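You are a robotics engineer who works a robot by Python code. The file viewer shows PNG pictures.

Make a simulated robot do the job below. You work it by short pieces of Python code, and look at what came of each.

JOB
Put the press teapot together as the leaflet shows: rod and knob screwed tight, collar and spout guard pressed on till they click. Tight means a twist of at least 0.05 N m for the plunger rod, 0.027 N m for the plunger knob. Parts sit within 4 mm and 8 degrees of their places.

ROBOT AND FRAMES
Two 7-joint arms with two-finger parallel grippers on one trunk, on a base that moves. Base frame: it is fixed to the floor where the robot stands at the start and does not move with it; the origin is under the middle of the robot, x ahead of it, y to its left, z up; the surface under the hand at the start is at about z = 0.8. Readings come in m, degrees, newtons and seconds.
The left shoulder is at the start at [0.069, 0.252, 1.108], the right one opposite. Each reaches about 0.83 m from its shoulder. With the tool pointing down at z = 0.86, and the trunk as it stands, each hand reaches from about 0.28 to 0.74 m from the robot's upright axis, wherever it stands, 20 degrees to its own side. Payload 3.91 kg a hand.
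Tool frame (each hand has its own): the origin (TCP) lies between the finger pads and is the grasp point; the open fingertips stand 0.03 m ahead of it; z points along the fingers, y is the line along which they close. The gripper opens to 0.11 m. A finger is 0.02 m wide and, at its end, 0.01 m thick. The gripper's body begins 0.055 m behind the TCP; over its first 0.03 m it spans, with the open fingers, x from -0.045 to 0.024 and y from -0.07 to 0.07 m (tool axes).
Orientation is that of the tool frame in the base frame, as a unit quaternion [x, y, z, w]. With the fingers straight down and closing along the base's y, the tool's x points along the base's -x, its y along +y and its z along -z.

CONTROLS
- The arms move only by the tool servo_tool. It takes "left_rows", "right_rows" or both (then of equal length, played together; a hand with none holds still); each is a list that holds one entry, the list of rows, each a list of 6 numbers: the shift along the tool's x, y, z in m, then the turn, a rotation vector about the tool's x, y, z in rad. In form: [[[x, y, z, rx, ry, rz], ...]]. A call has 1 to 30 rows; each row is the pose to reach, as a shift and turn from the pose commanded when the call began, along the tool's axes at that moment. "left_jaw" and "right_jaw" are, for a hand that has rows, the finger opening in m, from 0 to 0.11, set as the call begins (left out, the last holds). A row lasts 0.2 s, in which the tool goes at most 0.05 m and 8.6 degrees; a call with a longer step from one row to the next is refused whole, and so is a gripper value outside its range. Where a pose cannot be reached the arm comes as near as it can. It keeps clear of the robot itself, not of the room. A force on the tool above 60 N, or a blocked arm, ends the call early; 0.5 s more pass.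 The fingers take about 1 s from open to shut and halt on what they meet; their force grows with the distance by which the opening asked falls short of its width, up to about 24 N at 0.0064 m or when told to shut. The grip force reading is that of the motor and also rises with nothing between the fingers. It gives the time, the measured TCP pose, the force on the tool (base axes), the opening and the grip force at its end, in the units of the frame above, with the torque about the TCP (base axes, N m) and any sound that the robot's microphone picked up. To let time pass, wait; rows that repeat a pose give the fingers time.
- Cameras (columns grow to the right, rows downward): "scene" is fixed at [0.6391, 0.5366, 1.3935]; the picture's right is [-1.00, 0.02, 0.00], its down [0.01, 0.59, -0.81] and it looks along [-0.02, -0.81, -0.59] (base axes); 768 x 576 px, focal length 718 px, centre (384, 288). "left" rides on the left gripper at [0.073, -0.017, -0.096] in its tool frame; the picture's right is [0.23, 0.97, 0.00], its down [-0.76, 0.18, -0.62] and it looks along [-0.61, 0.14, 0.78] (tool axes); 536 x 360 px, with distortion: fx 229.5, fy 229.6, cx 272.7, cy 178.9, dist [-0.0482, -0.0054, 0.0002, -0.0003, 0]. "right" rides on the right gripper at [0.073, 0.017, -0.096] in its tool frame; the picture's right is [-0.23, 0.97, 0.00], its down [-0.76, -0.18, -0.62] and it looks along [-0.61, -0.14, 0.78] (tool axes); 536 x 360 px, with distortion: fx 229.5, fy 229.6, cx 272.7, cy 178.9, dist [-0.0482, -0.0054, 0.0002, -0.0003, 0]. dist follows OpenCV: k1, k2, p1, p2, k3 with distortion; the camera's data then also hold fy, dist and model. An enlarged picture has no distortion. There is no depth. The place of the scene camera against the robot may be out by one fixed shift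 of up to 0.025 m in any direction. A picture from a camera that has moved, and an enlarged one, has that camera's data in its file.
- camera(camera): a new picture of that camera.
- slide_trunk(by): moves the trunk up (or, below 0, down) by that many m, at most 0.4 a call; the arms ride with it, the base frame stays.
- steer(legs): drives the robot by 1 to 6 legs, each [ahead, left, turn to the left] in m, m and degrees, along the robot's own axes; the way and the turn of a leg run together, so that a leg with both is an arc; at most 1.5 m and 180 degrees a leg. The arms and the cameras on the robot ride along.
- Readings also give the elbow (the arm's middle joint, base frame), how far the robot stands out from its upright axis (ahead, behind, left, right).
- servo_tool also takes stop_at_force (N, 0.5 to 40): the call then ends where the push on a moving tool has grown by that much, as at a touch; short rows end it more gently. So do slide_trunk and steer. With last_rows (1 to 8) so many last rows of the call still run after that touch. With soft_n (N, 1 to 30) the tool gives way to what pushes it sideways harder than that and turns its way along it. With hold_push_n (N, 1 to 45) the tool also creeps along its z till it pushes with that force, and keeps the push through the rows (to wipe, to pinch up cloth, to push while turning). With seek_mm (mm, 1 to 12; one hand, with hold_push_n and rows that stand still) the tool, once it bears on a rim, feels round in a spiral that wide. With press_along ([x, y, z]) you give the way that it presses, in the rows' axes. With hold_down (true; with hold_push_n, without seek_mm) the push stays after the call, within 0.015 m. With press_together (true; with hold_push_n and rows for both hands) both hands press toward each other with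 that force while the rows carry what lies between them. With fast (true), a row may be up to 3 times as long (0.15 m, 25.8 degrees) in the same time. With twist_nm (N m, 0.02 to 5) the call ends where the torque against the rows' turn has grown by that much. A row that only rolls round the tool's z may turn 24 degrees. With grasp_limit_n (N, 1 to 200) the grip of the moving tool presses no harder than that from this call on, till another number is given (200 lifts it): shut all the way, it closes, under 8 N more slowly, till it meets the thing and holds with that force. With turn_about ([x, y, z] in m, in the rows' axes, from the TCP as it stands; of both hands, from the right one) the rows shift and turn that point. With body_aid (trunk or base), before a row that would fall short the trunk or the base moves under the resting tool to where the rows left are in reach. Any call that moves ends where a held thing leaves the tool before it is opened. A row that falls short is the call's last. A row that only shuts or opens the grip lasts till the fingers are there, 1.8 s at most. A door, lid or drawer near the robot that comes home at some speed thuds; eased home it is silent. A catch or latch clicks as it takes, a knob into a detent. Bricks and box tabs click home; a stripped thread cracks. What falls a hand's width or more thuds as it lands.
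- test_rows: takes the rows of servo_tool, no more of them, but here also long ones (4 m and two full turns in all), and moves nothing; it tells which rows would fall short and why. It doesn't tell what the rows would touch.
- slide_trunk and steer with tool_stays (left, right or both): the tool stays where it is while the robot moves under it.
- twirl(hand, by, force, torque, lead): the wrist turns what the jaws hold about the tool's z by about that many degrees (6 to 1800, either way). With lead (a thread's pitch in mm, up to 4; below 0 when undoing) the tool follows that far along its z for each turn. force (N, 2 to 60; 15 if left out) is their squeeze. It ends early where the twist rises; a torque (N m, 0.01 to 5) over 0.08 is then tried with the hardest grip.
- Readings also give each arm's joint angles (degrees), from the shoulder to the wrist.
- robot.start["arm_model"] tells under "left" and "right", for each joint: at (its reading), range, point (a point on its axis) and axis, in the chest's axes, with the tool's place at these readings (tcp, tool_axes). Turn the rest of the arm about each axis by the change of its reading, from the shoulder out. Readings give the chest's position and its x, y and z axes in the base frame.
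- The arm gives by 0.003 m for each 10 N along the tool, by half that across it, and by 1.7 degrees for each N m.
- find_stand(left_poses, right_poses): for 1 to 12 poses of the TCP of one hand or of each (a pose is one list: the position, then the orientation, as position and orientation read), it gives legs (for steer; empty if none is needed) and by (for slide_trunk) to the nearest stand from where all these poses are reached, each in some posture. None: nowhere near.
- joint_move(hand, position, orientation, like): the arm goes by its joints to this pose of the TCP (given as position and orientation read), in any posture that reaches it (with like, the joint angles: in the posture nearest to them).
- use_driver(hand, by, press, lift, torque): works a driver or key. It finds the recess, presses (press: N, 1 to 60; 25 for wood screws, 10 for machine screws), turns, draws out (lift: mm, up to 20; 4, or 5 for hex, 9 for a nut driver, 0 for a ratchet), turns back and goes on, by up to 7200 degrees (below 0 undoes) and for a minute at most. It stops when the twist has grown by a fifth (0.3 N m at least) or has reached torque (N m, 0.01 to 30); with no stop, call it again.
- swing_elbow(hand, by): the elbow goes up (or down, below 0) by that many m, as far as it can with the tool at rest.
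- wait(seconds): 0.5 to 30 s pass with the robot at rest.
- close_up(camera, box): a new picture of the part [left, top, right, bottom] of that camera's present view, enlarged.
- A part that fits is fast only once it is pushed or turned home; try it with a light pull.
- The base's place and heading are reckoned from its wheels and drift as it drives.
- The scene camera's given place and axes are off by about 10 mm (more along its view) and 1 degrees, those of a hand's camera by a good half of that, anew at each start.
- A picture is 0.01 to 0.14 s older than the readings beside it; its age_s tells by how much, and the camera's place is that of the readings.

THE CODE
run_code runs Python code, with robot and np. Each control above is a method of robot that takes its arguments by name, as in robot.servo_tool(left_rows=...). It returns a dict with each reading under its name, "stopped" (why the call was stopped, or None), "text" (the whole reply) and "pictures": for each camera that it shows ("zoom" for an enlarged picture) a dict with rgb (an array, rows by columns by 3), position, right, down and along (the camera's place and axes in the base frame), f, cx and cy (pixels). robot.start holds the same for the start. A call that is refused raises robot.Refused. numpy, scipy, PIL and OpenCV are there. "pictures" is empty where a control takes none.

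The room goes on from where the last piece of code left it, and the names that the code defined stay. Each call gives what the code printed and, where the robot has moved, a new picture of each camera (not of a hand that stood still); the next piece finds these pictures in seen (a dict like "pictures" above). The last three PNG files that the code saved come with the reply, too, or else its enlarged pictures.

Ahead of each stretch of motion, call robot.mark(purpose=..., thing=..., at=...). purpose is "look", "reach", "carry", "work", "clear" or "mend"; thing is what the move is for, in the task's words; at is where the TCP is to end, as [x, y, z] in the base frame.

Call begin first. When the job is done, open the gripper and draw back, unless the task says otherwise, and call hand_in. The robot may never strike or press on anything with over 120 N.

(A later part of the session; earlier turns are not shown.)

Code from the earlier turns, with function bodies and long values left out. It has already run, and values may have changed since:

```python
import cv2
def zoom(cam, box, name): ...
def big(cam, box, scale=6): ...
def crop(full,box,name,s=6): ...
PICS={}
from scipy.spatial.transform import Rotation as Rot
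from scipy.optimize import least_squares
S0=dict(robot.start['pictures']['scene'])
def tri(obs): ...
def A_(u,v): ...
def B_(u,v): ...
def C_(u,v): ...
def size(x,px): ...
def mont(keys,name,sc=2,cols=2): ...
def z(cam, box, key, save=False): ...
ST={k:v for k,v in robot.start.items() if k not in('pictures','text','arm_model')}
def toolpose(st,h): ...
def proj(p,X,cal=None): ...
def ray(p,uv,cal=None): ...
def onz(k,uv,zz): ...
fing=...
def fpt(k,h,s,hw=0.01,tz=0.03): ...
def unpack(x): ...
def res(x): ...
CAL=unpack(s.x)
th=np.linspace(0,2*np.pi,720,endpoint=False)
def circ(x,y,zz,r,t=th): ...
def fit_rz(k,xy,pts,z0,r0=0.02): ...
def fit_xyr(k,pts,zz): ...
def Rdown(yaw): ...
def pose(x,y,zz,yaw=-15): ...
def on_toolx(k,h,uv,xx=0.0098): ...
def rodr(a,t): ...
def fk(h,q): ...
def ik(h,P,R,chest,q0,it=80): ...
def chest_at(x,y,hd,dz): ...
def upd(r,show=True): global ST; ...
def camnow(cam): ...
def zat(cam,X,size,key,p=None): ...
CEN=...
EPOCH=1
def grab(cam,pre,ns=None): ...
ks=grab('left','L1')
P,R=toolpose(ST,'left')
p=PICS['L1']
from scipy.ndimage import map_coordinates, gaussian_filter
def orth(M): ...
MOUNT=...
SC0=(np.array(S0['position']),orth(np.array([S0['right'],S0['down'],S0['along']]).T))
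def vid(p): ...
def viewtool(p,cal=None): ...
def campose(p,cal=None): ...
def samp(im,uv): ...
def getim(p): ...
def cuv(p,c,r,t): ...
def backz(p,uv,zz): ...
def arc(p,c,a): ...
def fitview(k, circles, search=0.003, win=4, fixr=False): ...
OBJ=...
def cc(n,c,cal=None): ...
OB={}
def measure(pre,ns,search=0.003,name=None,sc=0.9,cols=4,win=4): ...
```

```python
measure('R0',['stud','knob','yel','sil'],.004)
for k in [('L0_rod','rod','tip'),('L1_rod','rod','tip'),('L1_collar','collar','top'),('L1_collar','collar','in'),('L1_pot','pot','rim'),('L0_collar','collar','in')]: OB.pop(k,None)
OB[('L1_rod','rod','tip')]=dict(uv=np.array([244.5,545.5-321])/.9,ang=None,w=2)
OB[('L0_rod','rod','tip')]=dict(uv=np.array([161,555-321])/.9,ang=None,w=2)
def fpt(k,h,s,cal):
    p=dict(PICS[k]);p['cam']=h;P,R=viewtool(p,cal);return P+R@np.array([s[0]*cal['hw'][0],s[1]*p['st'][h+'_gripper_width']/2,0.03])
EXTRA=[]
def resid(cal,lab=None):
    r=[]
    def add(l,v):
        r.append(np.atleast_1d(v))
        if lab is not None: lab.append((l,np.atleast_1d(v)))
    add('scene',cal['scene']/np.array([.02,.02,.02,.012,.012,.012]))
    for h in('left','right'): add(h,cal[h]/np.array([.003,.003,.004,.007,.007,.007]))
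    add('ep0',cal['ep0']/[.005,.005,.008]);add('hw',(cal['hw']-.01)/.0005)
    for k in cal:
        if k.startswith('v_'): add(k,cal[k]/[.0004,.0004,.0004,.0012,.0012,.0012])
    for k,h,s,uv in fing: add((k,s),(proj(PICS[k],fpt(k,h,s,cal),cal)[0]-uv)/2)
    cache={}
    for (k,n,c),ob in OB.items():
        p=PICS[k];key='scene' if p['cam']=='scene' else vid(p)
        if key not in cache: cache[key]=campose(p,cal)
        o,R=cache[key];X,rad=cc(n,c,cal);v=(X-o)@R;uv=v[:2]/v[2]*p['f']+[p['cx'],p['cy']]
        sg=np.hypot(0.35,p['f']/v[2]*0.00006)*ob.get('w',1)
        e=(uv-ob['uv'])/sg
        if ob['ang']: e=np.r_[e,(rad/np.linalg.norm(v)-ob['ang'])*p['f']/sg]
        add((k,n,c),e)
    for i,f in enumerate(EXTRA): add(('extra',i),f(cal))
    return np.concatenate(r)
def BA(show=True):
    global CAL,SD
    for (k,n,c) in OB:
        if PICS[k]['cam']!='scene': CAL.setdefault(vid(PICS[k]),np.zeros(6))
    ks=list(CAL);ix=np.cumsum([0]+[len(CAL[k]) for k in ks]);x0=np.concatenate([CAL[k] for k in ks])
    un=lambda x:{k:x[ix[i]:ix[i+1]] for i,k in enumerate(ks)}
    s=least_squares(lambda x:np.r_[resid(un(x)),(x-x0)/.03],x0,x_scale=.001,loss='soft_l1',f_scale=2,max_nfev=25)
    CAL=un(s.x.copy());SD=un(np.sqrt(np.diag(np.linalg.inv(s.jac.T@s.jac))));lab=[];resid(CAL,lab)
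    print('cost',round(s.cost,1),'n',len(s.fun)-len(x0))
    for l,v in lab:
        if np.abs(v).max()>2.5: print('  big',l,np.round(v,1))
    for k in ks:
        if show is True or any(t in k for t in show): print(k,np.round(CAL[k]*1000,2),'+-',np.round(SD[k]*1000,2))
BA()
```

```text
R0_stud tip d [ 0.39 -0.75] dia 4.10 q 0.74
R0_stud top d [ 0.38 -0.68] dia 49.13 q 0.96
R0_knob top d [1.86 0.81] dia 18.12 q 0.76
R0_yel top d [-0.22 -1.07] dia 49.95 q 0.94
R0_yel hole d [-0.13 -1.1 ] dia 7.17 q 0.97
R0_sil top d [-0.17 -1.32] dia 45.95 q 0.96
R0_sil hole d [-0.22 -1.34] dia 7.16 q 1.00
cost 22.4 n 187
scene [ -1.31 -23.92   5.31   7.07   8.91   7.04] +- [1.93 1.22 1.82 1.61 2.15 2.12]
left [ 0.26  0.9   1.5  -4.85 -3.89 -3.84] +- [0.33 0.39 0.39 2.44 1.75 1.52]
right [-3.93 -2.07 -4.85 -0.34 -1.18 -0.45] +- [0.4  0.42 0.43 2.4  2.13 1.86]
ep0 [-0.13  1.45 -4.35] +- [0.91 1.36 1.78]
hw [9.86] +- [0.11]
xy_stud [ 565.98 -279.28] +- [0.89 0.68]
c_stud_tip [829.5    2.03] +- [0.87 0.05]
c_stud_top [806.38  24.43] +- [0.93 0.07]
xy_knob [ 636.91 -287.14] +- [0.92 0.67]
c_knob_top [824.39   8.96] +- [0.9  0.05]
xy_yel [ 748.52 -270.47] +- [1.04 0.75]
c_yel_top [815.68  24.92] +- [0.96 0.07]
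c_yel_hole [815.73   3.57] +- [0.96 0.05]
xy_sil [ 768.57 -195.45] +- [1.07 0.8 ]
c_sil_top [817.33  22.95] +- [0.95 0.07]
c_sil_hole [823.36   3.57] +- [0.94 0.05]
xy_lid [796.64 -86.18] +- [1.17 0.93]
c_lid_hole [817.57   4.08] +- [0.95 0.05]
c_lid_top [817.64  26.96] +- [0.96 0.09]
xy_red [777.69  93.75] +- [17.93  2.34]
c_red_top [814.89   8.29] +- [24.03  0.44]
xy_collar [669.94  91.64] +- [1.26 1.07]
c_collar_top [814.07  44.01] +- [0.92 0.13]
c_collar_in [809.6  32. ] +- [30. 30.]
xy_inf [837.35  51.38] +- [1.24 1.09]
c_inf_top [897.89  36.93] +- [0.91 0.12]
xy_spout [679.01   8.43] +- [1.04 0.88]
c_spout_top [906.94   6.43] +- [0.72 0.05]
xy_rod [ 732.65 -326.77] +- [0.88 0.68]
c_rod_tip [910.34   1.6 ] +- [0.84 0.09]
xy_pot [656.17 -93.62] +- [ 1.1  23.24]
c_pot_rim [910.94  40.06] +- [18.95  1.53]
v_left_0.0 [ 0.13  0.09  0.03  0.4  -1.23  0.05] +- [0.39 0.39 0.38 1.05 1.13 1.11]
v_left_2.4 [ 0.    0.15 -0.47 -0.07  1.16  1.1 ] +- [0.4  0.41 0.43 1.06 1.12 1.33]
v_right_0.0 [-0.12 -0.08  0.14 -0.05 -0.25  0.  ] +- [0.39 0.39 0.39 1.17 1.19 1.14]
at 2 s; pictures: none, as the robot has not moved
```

```python
def yawof(st,h='left'):
    R=toolpose(st,h)[1];return np.degrees(np.arctan2(-R[1,0],-R[0,0]))
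CMD={'p':np.array(ST['left_position'],float),'yaw':yawof(ST)}
def mkrows(pts,yaws):
    R=Rdown(CMD['yaw']).as_matrix()
    return [[[float(v) for v in np.r_[(np.array(p)-CMD['p'])@R,0,0,-np.radians(y-CMD['yaw'])]] for p,y in zip(pts,yaws)]]
def path(way,yaw=None,v=0.04,rad=0.04,yspan=(0,1),n=None):
    W=[CMD['p']]+[np.array(w,float) for w in way];C=[W[0]]
    for i in range(1,len(W)-1):
        a=W[i-1]-W[i];b=W[i+1]-W[i];la=np.linalg.norm(a);lb=np.linalg.norm(b);rr=rad[i-1] if np.ndim(rad) else rad
        A=W[i]+a/la*min(rr,la*(.5 if i>1 else .9));B=W[i]+b/lb*min(rr,lb*(.5 if i<len(W)-2 else .9))
        C+=[(1-t)**2*A+2*t*(1-t)*W[i]+t*t*B for t in np.linspace(0,1,12)]
    C.append(W[-1]);C=np.array(C);s=np.r_[0,np.cumsum(np.linalg.norm(np.diff(C,axis=0),axis=1)+1e-9)]
    yaw=CMD['yaw'] if yaw is None else yaw
    for N in range(n or 2,31):
        w=np.minimum(np.minimum(np.arange(N)+1,N-np.arange(N)-.4),3.);u=np.cumsum(w)/w.sum()
        pts=np.c_[[np.interp(u*s[-1],s,C[:,j]) for j in range(3)]].T;ys=CMD['yaw']+(yaw-CMD['yaw'])*np.clip((u-yspan[0])/(yspan[1]-yspan[0]),0,1)
        if np.diff(np.r_[0,u]).max()*s[-1]<=v and np.abs(np.diff(np.r_[CMD['yaw'],ys])).max()<=8.4: break
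    return pts,ys
def play(pts,ys,jaw=None,hold=0,show=True,**kw):
    pts=list(pts)+[pts[-1]]*hold;ys=list(ys)+[ys[-1]]*hold
    if jaw is not None: kw['left_jaw']=jaw
    r=upd(robot.servo_tool(left_rows=mkrows(pts,ys),**kw),show)
    P=np.array(ST['left_position']);y=yawof(ST);y+=360*round((ys[-1]-y)/360)
    if r['stopped'] or 'hold_push_n' in kw or 'soft_n' in kw: CMD.update(p=P,yaw=y)
    else: CMD.update(p=np.array(pts[-1]),yaw=ys[-1])
    if show: print('stopped',r['stopped'],'meas-cmd mm',np.round((P-CMD['p'])*1000,2),'yaw',round(y-CMD['yaw'],2))
    return r
def go(way,yaw=None,v=0.04,rad=0.04,yspan=(0,1),n=None,**kw): return play(*path(way,yaw,v,rad,yspan,n),**kw)
def test(way,yaw=None,v=0.04,rad=0.04,yspan=(0,1)): print(robot.test_rows(left_rows=mkrows(*path(way,yaw,v,rad,yspan)))['text'])
def mark(pu,thing,at): robot.mark(purpose=pu,thing=thing,at=[float(v) for v in at])
test([[.645,-.06,1.02],[.67,.0916,.93],[.67,.0916,.83]],45)
mark('reach','collar',[.67,.0916,.831])
r=go([[.645,-.06,1.02]],15)
ks=grab('left','L2');mont(ks,'a.png',.9,4)
```

```text
every row is in reach
time: 4.8
left_position: [0.6451, -0.059, 1.0198]
left_orientation: [-0.133, 0.991, -0.002, 0.0]
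left_force: [0.5, -0.3, 0.1]
left_ft_torque: [0.0, -0.02, -0.01]
left_gripper_width: 0.1103
left_gripper_force: 0.0
left_joint angles: [140.8, 64.5, -96.5, 120.9, -75.3, 96.3, -85.9]
left_elbow: [0.5552, 0.2349, 1.1666]
left joints allow a turn about the tool's z of: [80.0, -260.0]
stopped None meas-cmd mm [ 0.1  1.  -0.2] yaw 0.29
a.png cell 482 321
at 5 s; pictures: scene, left, a.png
```

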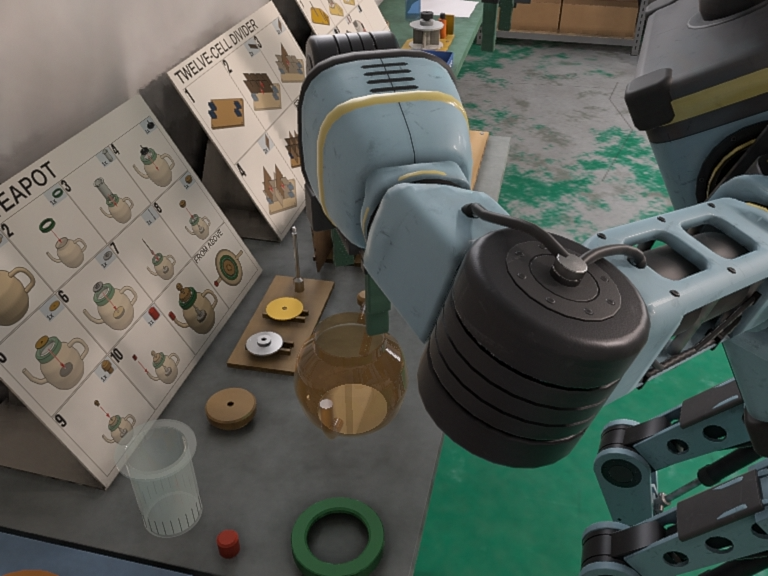

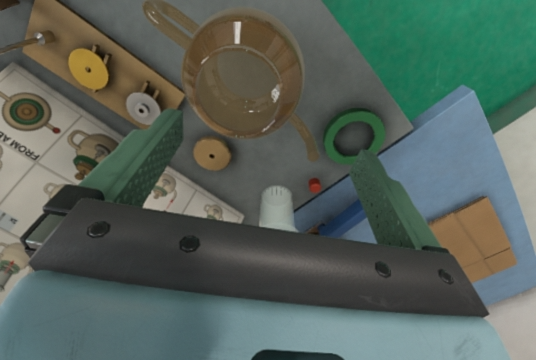

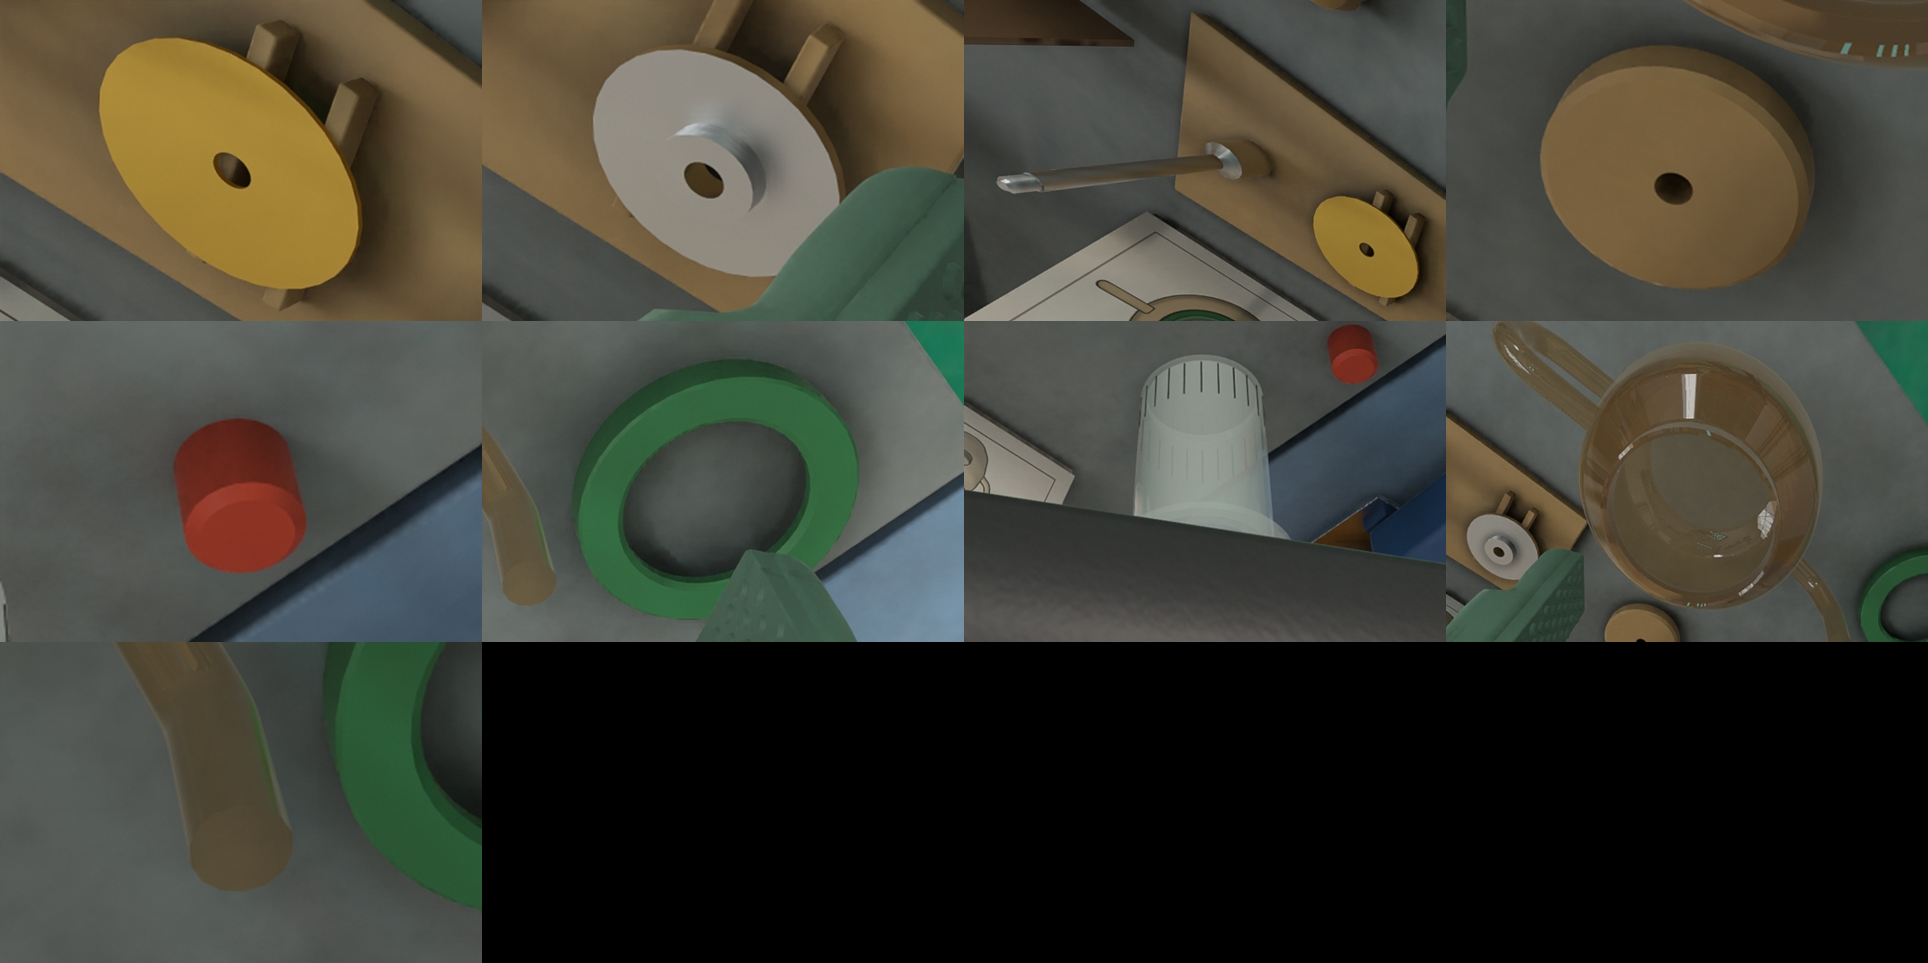

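```python
zat('left',[.6562,-.0936,.909],.088,'L2_pot')
OBJ['collar'].pop('in');CAL.pop('c_collar_in')
measure('L2',['yel','sil','lid','red','collar','spout','pot'],.003,'a.png',.9)
mont(['L2_pot'],'b.png',2.5)
BA()
```

```text
L2_yel top d [ 1.47 -0.01] dia 50.02 q 1.00
L2_yel hole d [ 1.44 -0.01] dia 7.19 q 1.00
L2_sil top d [1.34 0.27] dia 46.04 q 0.88
L2_sil hole d [1.37 0.26] dia 7.20 q 1.00
L2_lid hole d [0.89 0.41] dia 8.16 q 1.00
L2_lid top d [0.97 0.41] dia 54.15 q 0.68
L2_red top d [-0.07  1.8 ] dia 16.23 q 0.64
L2_collar top d [ 0.34 -0.69] dia 89.45 q 0.84
L2_spout top d [0.79 0.26] dia 12.79 q 0.83
L2_pot rim d [1.54 4.07] dia 78.95 q 0.43
a.png cell 482 321
b.png cell 1340 892
cost 37.2 n 220
  big ('L2_collar', 'collar', 'top') [ 0.8  1.  -5.5]
scene [ -2.42 -23.23   5.67   8.52   9.21   9.45] +- [1.48 1.1  1.43 1.46 1.87 1.53]
left [ 0.49  0.59  1.42 -7.25 -5.81 -2.81] +- [0.29 0.33 0.35 1.95 1.5  1.35]
right [-3.81 -2.38 -4.99 -2.39 -1.95  0.59] +- [0.39 0.4  0.43 2.21 2.01 1.73]
ep0 [ 0.64  1.68 -4.25] +- [0.66 1.1  1.51]
hw [9.86] +- [0.11]
xy_stud [ 566.89 -279.17] +- [0.59 0.49]
c_stud_tip [830.36   2.02] +- [0.69 0.05]
c_stud_top [807.29  24.41] +- [0.74 0.07]
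xy_knob [ 637.71 -287.11] +- [0.62 0.48]
c_knob_top [825.4    8.95] +- [0.7  0.05]
xy_yel [ 749.23 -270.64] +- [0.72 0.53]
c_yel_top [816.88  24.9 ] +- [0.72 0.06]
c_yel_hole [816.93   3.57] +- [0.72 0.04]
xy_sil [ 769.4  -195.71] +- [0.69 0.55]
c_sil_top [818.47  22.93] +- [0.7  0.06]
c_sil_hole [824.48   3.57] +- [0.69 0.05]
xy_lid [797.62 -86.61] +- [0.7  0.63]
c_lid_hole [818.59   4.07] +- [0.69 0.05]
c_lid_top [818.68  26.96] +- [0.69 0.07]
xy_red [776.55  92.88] +- [0.74 0.79]
c_red_top [818.76   8.11] +- [0.74 0.08]
xy_collar [671.37  90.98] +- [0.67 0.74]
c_collar_top [814.2   44.08] +- [0.68 0.12]
xy_inf [838.38  50.86] +- [0.72 0.75]
c_inf_top [898.71  36.89] +- [0.67 0.11]
xy_spout [680.1    8.16] +- [0.54 0.57]
c_spout_top [907.47   6.41] +- [0.53 0.04]
xy_rod [ 733.13 -326.75] +- [0.64 0.53]
c_rod_tip [911.47   1.59] +- [0.65 0.09]
xy_pot [657.13 -93.96] +- [ 0.78 23.25]
c_pot_rim [911.4   40.04] +- [18.9   1.53]
v_left_0.0 [ 0.18 -0.02 -0.19 -0.38 -0.75  0.73] +- [0.39 0.38 0.35 0.86 0.87 1.13]
v_left_2.4 [ 0.12  0.42 -0.23  0.46  1.    1.56] +- [0.36 0.4  0.35 1.   0.99 1.07]
v_right_0.0 [-0.18  0.03  0.2   0.09 -0.09 -0.18] +- [0.39 0.38 0.39 1.17 1.18 1.14]
v_left_4.8 [-0.13 -0.43  0.22  0.48 -0.41 -1.49] +- [0.36 0.4  0.32 0.96 0.92 1.12]
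at 5 s; pictures: a.png, b.png
```

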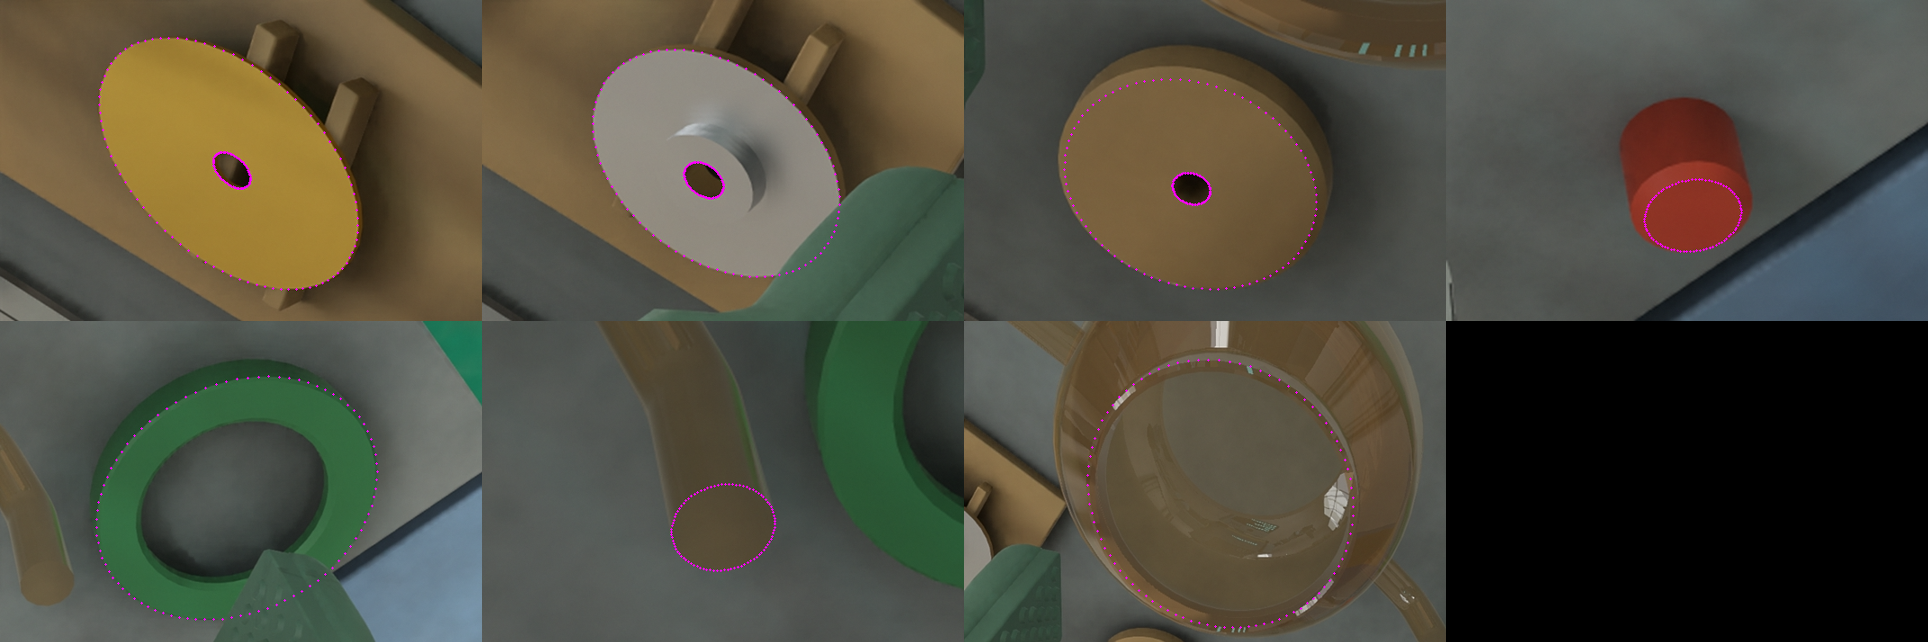

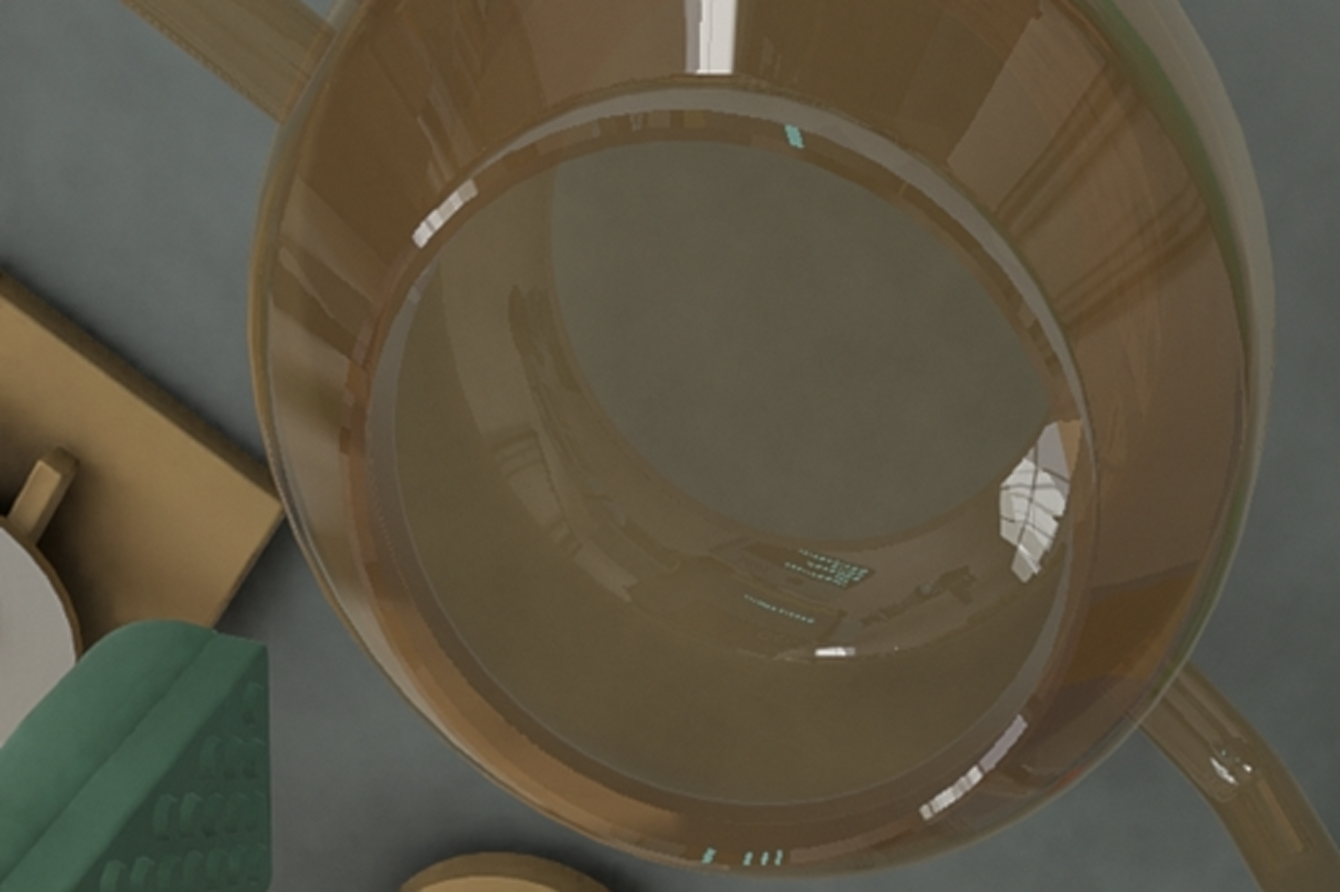

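```python
OB.pop(('L2_collar','collar','top'))
def plane_from(k,pts,zz,sc=1):
    q,f=fit_xyr(k,[np.array(u)/sc for u in pts],zz);o,_=campose(PICS[k]);return o,np.r_[q[:2],zz],q[2],f
def cross(a,b):
    (o1,c1,r1,f1),(o2,c2,r2,f2)=a,b
    t=np.linalg.solve(np.c_[(c1-o1)[:2],-(c2-o2)[:2]],(o2-o1)[:2]);print(o1+t[0]*(c1-o1),'dia',round(2000*r1*t[0],1),f1,'| z2',round((o2+t[1]*(c2-o2))[2],4),'dia',round(2000*r2*t[1],1))
sp=plane_from('S0',[B_(763,775),B_(1184,765),B_(980,623),B_(970,923)],.8)
ob=OB[('S0_pot','pot','rim')];sp2=(campose(S0)[0],onz('S0_pot',ob['uv'],.911),.04,0)
for pts in ([(395,430),(420,560),(520,708),(640,780),(770,802),(900,775),(1000,710),(1062,575)],[(365,420),(378,340),(600,101),(700,88),(850,120),(1000,250),(1078,400),(770,820),(500,720),(390,560)],[(553,200),(565,320),(650,470),(830,543),(950,515)]):
    cross(plane_from('L2_pot',pts,.9,2.5),sp);cross(plane_from('L2_pot',pts,.9,2.5),sp2)
def overlay(k,circles,sc=1):
    p=PICS[k];vis=cv2.resize(p['rgb'],None,fx=sc,fy=sc,interpolation=cv2.INTER_CUBIC)
    for c,r in circles:
        for e in proj(p,circ(*c,r,th[::10]))*sc:
            if np.abs(e).max()<1e5: cv2.circle(vis,(int(e[0]),int(e[1])),1,(255,0,255),-1)
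    return vis
```

```text
[ 0.6572 -0.0888  0.9019] dia 75.8 [-0.1  0.   0.3 -0.1 -0.4 -0.1  0.8 -0.4] | z2 0.8046 dia 82.2
[ 0.657  -0.0889  0.9026] dia 75.6 [-0.1  0.   0.3 -0.1 -0.4 -0.1  0.8 -0.4] | z2 0.9155 dia 79.3
[ 0.6573 -0.0897  0.9036] dia 79.5 [ 0.  -0.4 -0.1 -0.   0.3 -0.3  0.3 -0.3  0.3  0.2] | z2 0.8038 dia 82.3
[ 0.657  -0.0897  0.9042] dia 79.3 [ 0.  -0.4 -0.1 -0.   0.3 -0.3  0.3 -0.3  0.3  0.2] | z2 0.9149 dia 79.4
[ 0.6572 -0.0887  0.8023] dia 81.1 [ 0.1 -0.2  0.2 -0.2  0.1] | z2 0.8047 dia 82.2
[ 0.657  -0.0888  0.8033] dia 80.8 [ 0.1 -0.2  0.2 -0.2  0.1] | z2 0.9156 dia 79.3
at 5 s; pictures: none, as the robot has not moved
```

```python
CAL['xy_pot']=np.array([.6571,-.089]);CAL['c_pot_rim']=np.array([.9155,.0397])
cx,cy=CAL['xy_collar']
mark('reach','collar',[cx,cy,.833])
r=go([[cx,cy,1.0],[cx,cy,.833]],42,rad=.06,yspan=(0,.6))
for n in CEN: CEN[n]=([*CAL['xy_'+n],CEN[n][0][2]+.005],CEN[n][1])
ks=grab('left','L3',['red','collar','inf','lid']);mont(ks,'a.png',1.5,2)
```

```text
time: 7.2
left_position: [0.6704, 0.0896, 0.8318]
left_orientation: [-0.359, 0.933, 0.0, 0.001]
left_force: [0.2, -0.1, 0.5]
left_ft_torque: [-0.02, -0.01, -0.01]
left_gripper_width: 0.1103
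left_gripper_force: 0.0
left_joint angles: [118.5, 86.2, -104.9, 117.5, -97.5, 76.3, -83.5]
left_elbow: [0.4716, 0.312, 1.1005]
left joints allow a turn about the tool's z of: [80.0, -250.0]
stopped None meas-cmd mm [-0.97 -1.38 -1.2 ] yaw 0.09
a.png cell 804 536
at 7 s; pictures: scene, left, a.png
```

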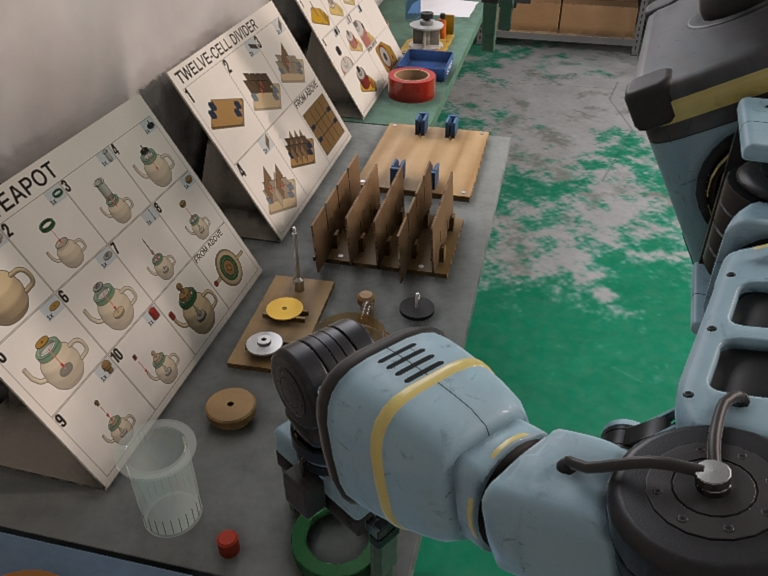

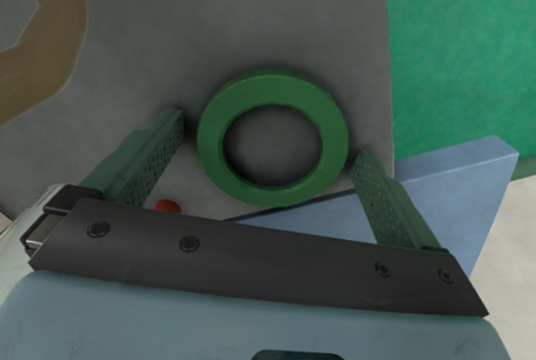

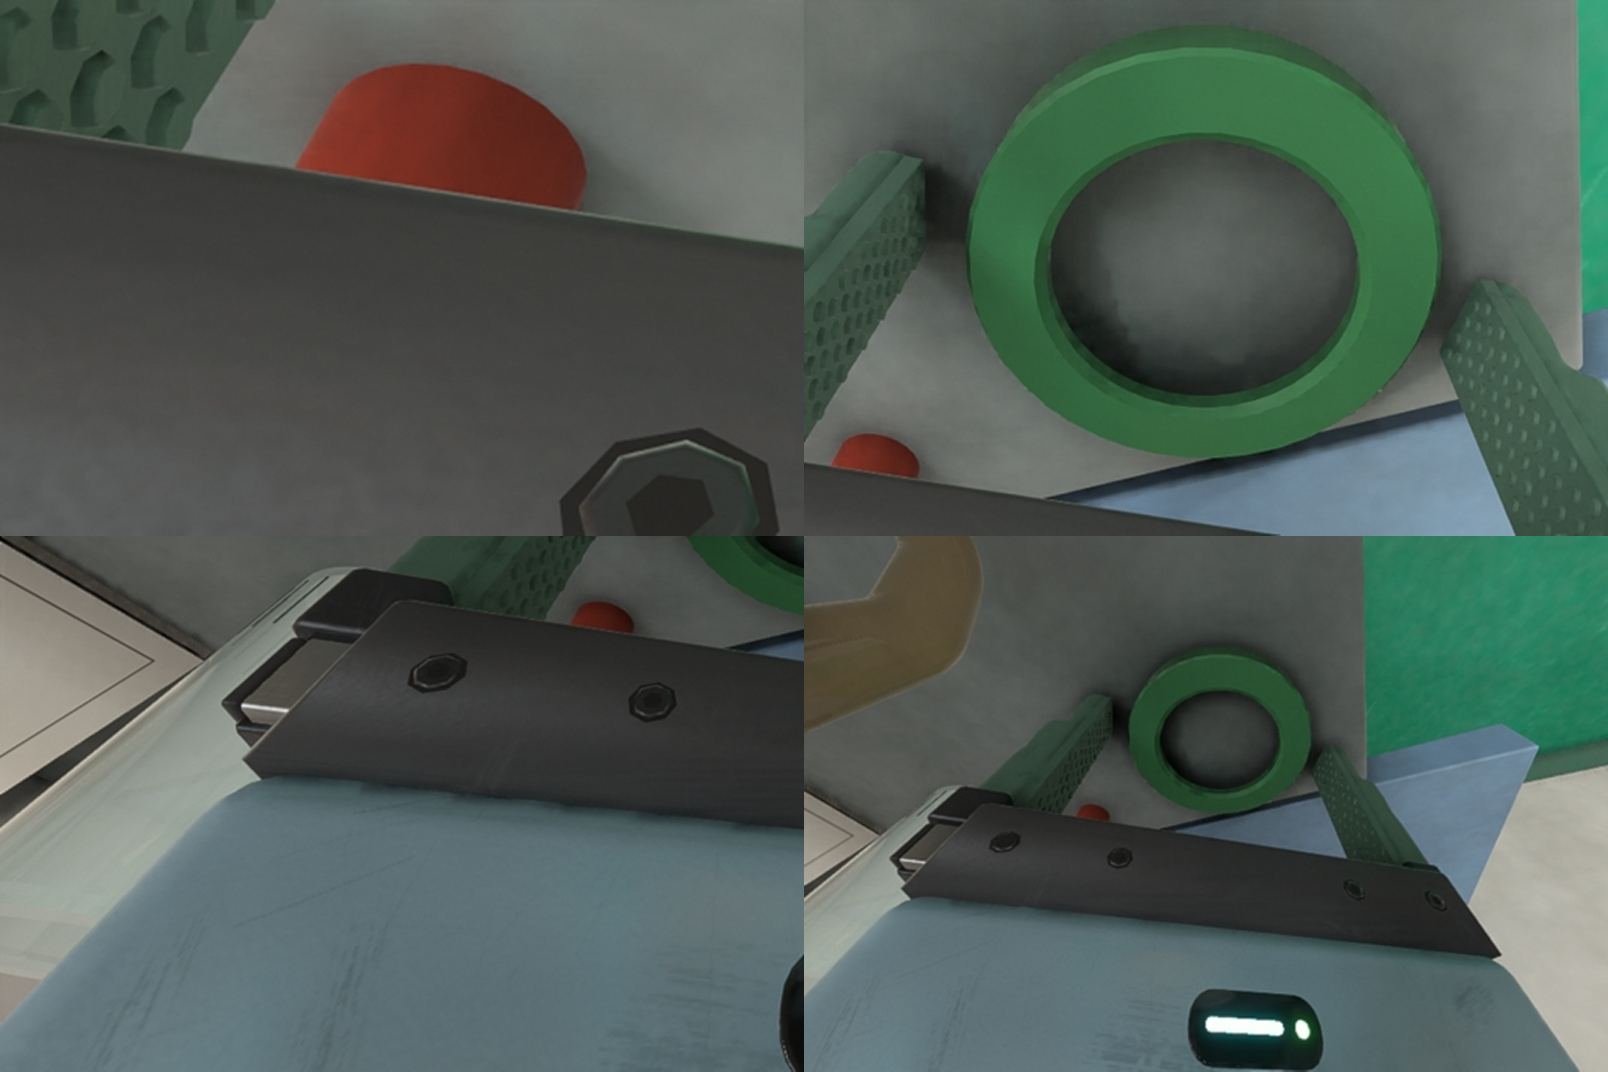

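```python
def intool(k,X):
    P,R=viewtool(PICS[k]);return (np.array(X)-P)@R
c,_=cc('collar','top')
out,vis=fitview('L3_collar',[(c,.0441,None),(c,.032,None),(c-[0,0,.002],.030,None)],.002,2.5)
for o in out: print(o['c'],o['r']*2,o['q'],intool('L3_collar',o['c'])*1000)
mont([vis],'a.png',2.5)
print(fit_rz('L3_collar',out[1]['c'],[np.array(u)/1.5 for u in[(390,25),(300,45),(480,42)]],.8,.045))
```

```text
[0.6701 0.0887 0.8142] 0.08788196757274673 0.8 [ 0.8221 -0.4295 17.598 ]
[0.6705 0.0893 0.8142] 0.06334586642159362 0.9166666666666666 [ 0.1706 -0.3205 17.5991]
[0.6705 0.0893 0.8122] 0.05935728866721269 0.9555555555555556 [ 0.1816 -0.3166 19.5991]
a.png cell 1340 892
(array([0.8038, 0.0451]), array([ 0.2105,  0.1711, -0.3816]))
at 7 s; pictures: a.png
```

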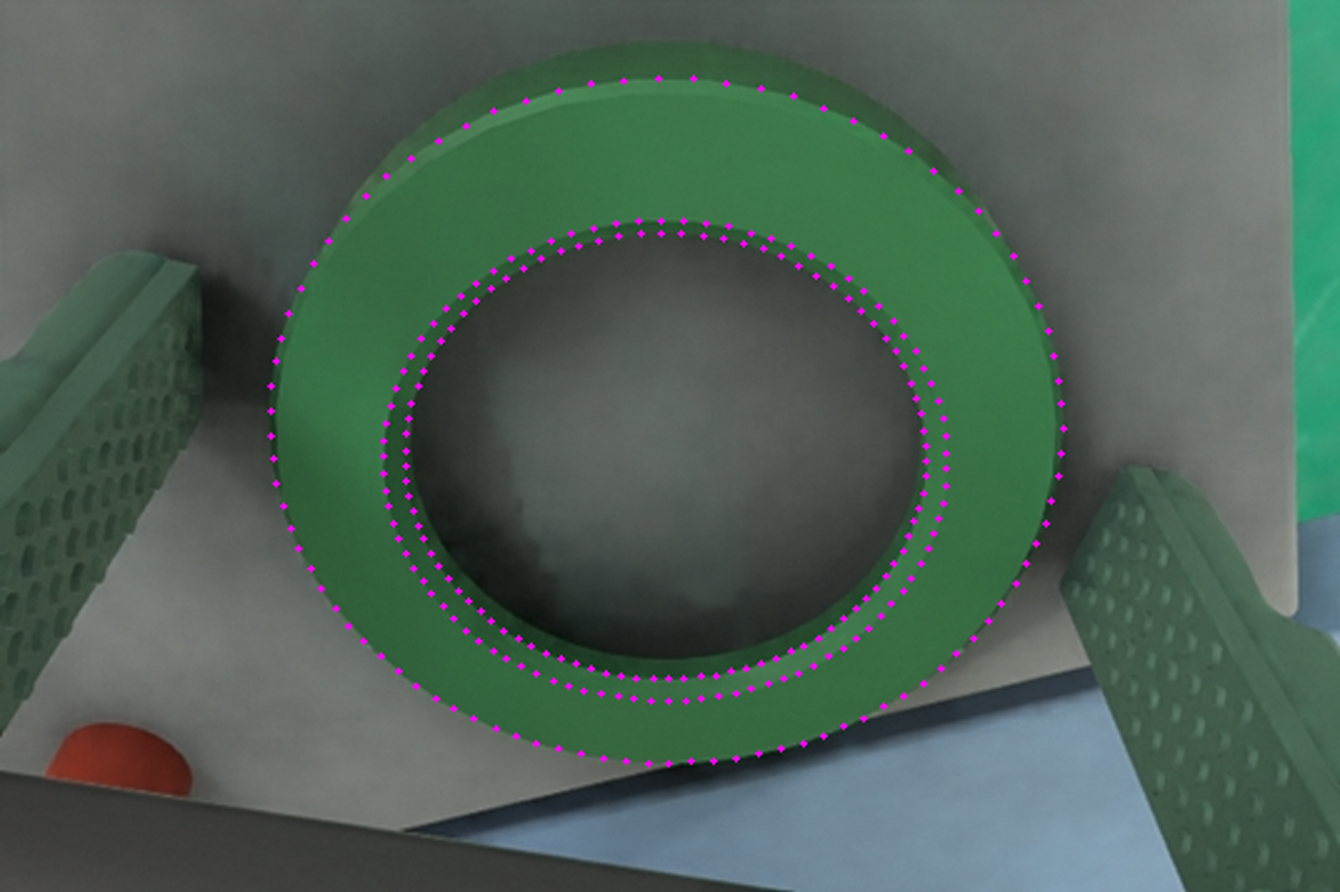

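```python
LOG=[(PICS[k]['st'],None) for k in('L1','L2','L3')]
_play=play
def play(*a,**k):
    r=_play(*a,**k);LOG.append((dict(ST),dict(CMD)));return r
def grip(jaw,**kw): return play([CMD['p']],[CMD['yaw']],jaw=jaw,**kw)
grip(0.0,show=False);print(ST['left_gripper_width'],ST['left_gripper_force'],ST['left_position'],ST['left_force'])
px,py=CAL['xy_pot']
if ST['left_gripper_width']>.08:
    mark('carry','collar',[px,py,.958])
    r=go([[cx,cy,.985],[px,py,.985],[px,py,.958]],60,rad=[.04,.05],yspan=(.35,.9))
    CEN['cpot']=([px,py,.925],.11)
    grab('left','L4',['cpot','lid','red','spout']);grab('scene','S4',['cpot']);mont(['L4_cpot','S4_cpot'],'a.png',1.3)
def fkw(st):
    cp=np.mean([s['chest position'] for s,_ in LOG],0);cR=orth(np.mean([s['chest axes'] for s,_ in LOG],0).T)
    p,R,_,_=fk('left',st['left_joint angles']);return cp+cR@p,cR@R
for s_,c_ in LOG: print(s_['left_position'],np.round((fkw(s_)[0]-s_['left_position'])*1000,1),s_['chest position'],s_['trunk travel left (down, up)'])
```

```text
0.0878 23.5 [0.6703, 0.0895, 0.8314] [-0.7, -0.7, 0.4]
time: 10.8
left_position: [0.6561, -0.0887, 0.9582]
left_orientation: [-0.5, 0.866, 0.0, -0.002]
left_force: [0.2, -0.5, 0.2]
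left_ft_torque: [0.04, -0.02, 0.05]
left_gripper_width: 0.0878
left_gripper_force: 23.6
left_joint angles: [128.5, 60.2, -94.0, 119.0, -83.7, 91.2, -39.1]
left_elbow: [0.5804, 0.21, 1.1365]
left joints allow a turn about the tool's z of: [130.0, -210.0]
stopped None meas-cmd mm [-1.   0.3  0.2] yaw 0.0
a.png cell 998 749
[0.6377, -0.3047, 1.1791] [-0.3  0.4 -0.6] [0.1897, -0.1988, 1.118] [-0.373, 0.142]
[0.6451, -0.059, 1.0198] [-0.6 -0.8 -0.3] [0.1896, -0.1988, 1.1177] [-0.373, 0.142]
[0.6704, 0.0896, 0.8318] [0.2 0.5 1.1] [0.1896, -0.1986, 1.1178] [-0.373, 0.142]
[0.6703, 0.0895, 0.8314] [-0.1  0.1  1.6] [0.1896, -0.1987, 1.1177] [-0.372, 0.142]
[0.6561, -0.0887, 0.9582] [ 0.9 -0.4 -0.9] [0.1897, -0.1986, 1.1177] [-0.372, 0.142]
at 11 s; pictures: scene, left, a.png
```

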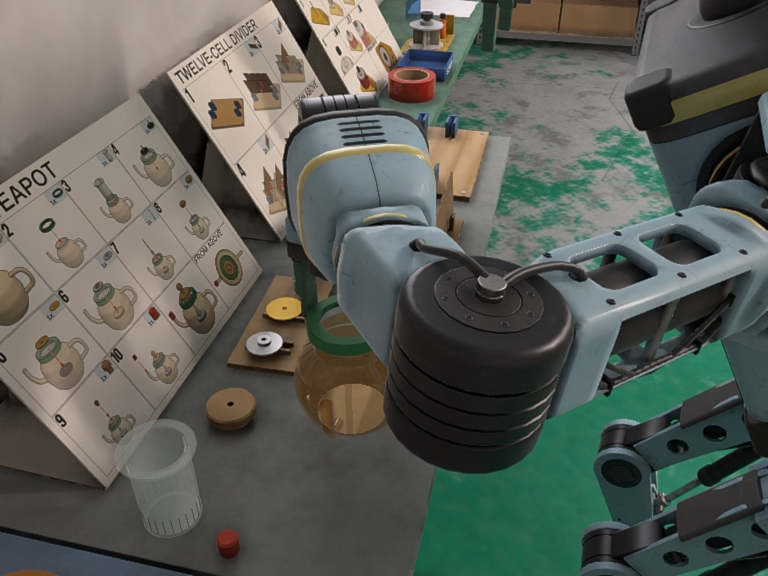

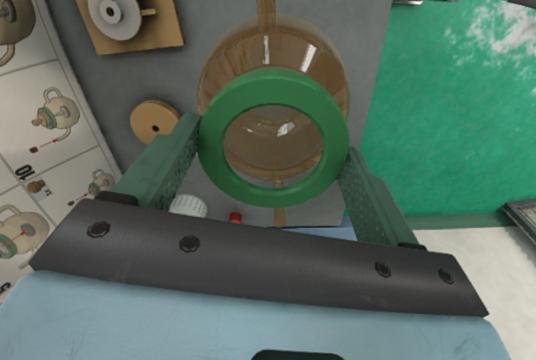

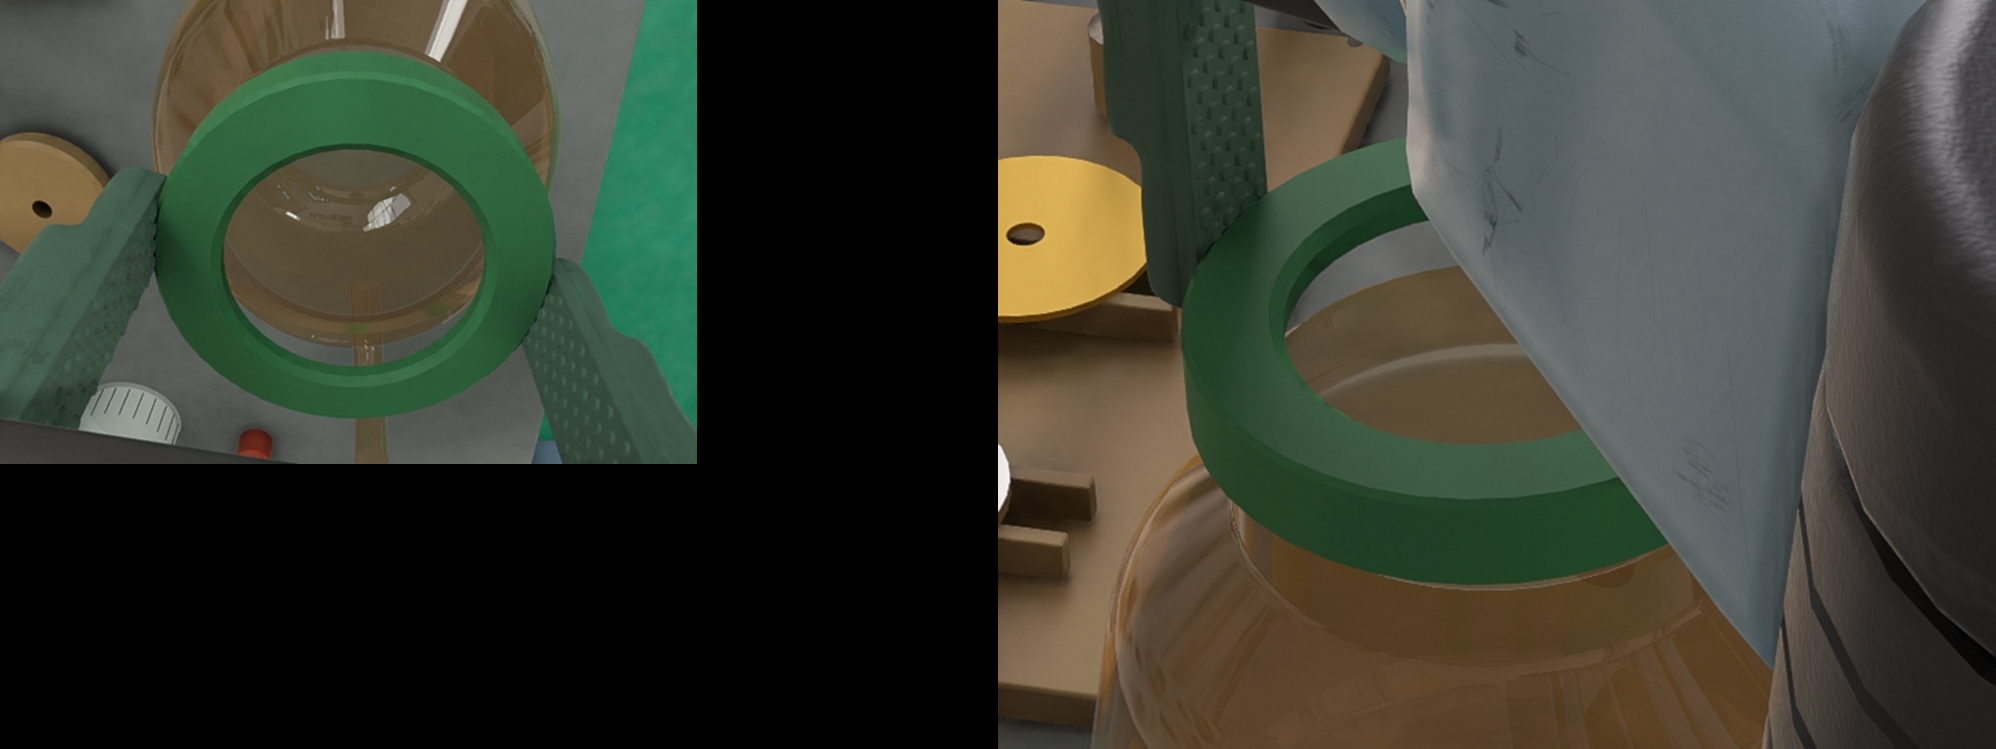

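```python
CHEST=(np.mean([s['chest position'] for s,_ in LOG],0),orth(np.mean([s['chest axes'] for s,_ in LOG],0).T))
def fkw(st):
    p,R,_,_=fk('left',st['left_joint angles']);cp=np.array(st['chest position']);cR=orth(np.array(st['chest axes']).T);return cp+cR@p,cR@R
WFK=0.0;_tp={}
def toolpose(st,h):
    key=(st['time'],h,WFK)
    if key not in _tp:
        P,R=np.array(st[h+'_position'],float),Rot.from_quat(st[h+'_orientation']).as_matrix()
        if h=='left':
            p,r=fkw(st);P=P+(p-P)*WFK;R=orth(R+(r-R)*WFK)
        _tp[key]=P,R
    return _tp[key]
def newobj(n,xy,cs):
    OBJ[n]={c:None for c in cs};CAL['xy_'+n]=np.array(xy,float)
    for c,v in cs.items(): CAL['c_%s_%s'%(n,c)]=np.array(v,float)
newobj('cpot',[px,py],{'in':[.939,.032],'in2':[.937,.030]})
grab('left','L4',['sil'])
measure('L4',['cpot','lid','sil'],.002,'a.png',1,win=2.5);
c,_=cc('cpot','in')
out,vis=fitview('S4_cpot',[(c,.032,(-170,-30)),(c-[0,0,.002],.030,(-170,-60)),(c,.0441,(-170,20)),(c-[0,0,.016],.0453,(-70,20))],.003,4)
for o in out: print(o['c'],o['r']*2,o['q'])
mont([vis],'b.png',1.5)
OB[('S4_cpot','cpot','in')]=dict(out[0],w=3,ang=None)
for WFK in(0,.5,1): BA(['v_','left'])
```

```text
L4_cpot in d [-0.63  1.62] dia 64.35 q 0.97
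L4_cpot in2 d [-0.61  1.53] dia 60.33 q 0.89
L4_lid hole d [-1.49 -0.  ] dia 8.19 q 1.00
L4_lid top d [-1.44  0.13] dia 54.32 q 0.45
L4_sil top d [-1.74  0.06] dia 45.98 q 0.67
L4_sil hole d [-1.72  0.05] dia 7.23 q 1.00
a.png cell 536 357
[ 0.6576 -0.0881  0.939 ] 0.06469671492277182 0.8142857142857143
[ 0.657  -0.0879  0.937 ] 0.06177602884126378 0.8545454545454545
[ 0.6577 -0.088   0.939 ] 0.08840503015713307 0.7578947368421053
Traceback (most recent call last):
  File "code24", line 21, in <module>
    for o in out: print(o['c'],o['r']*2,o['q'])
                        ~^^^^^
TypeError: 'NoneType' object is not subscriptable
at 11 s; pictures: a.png
```

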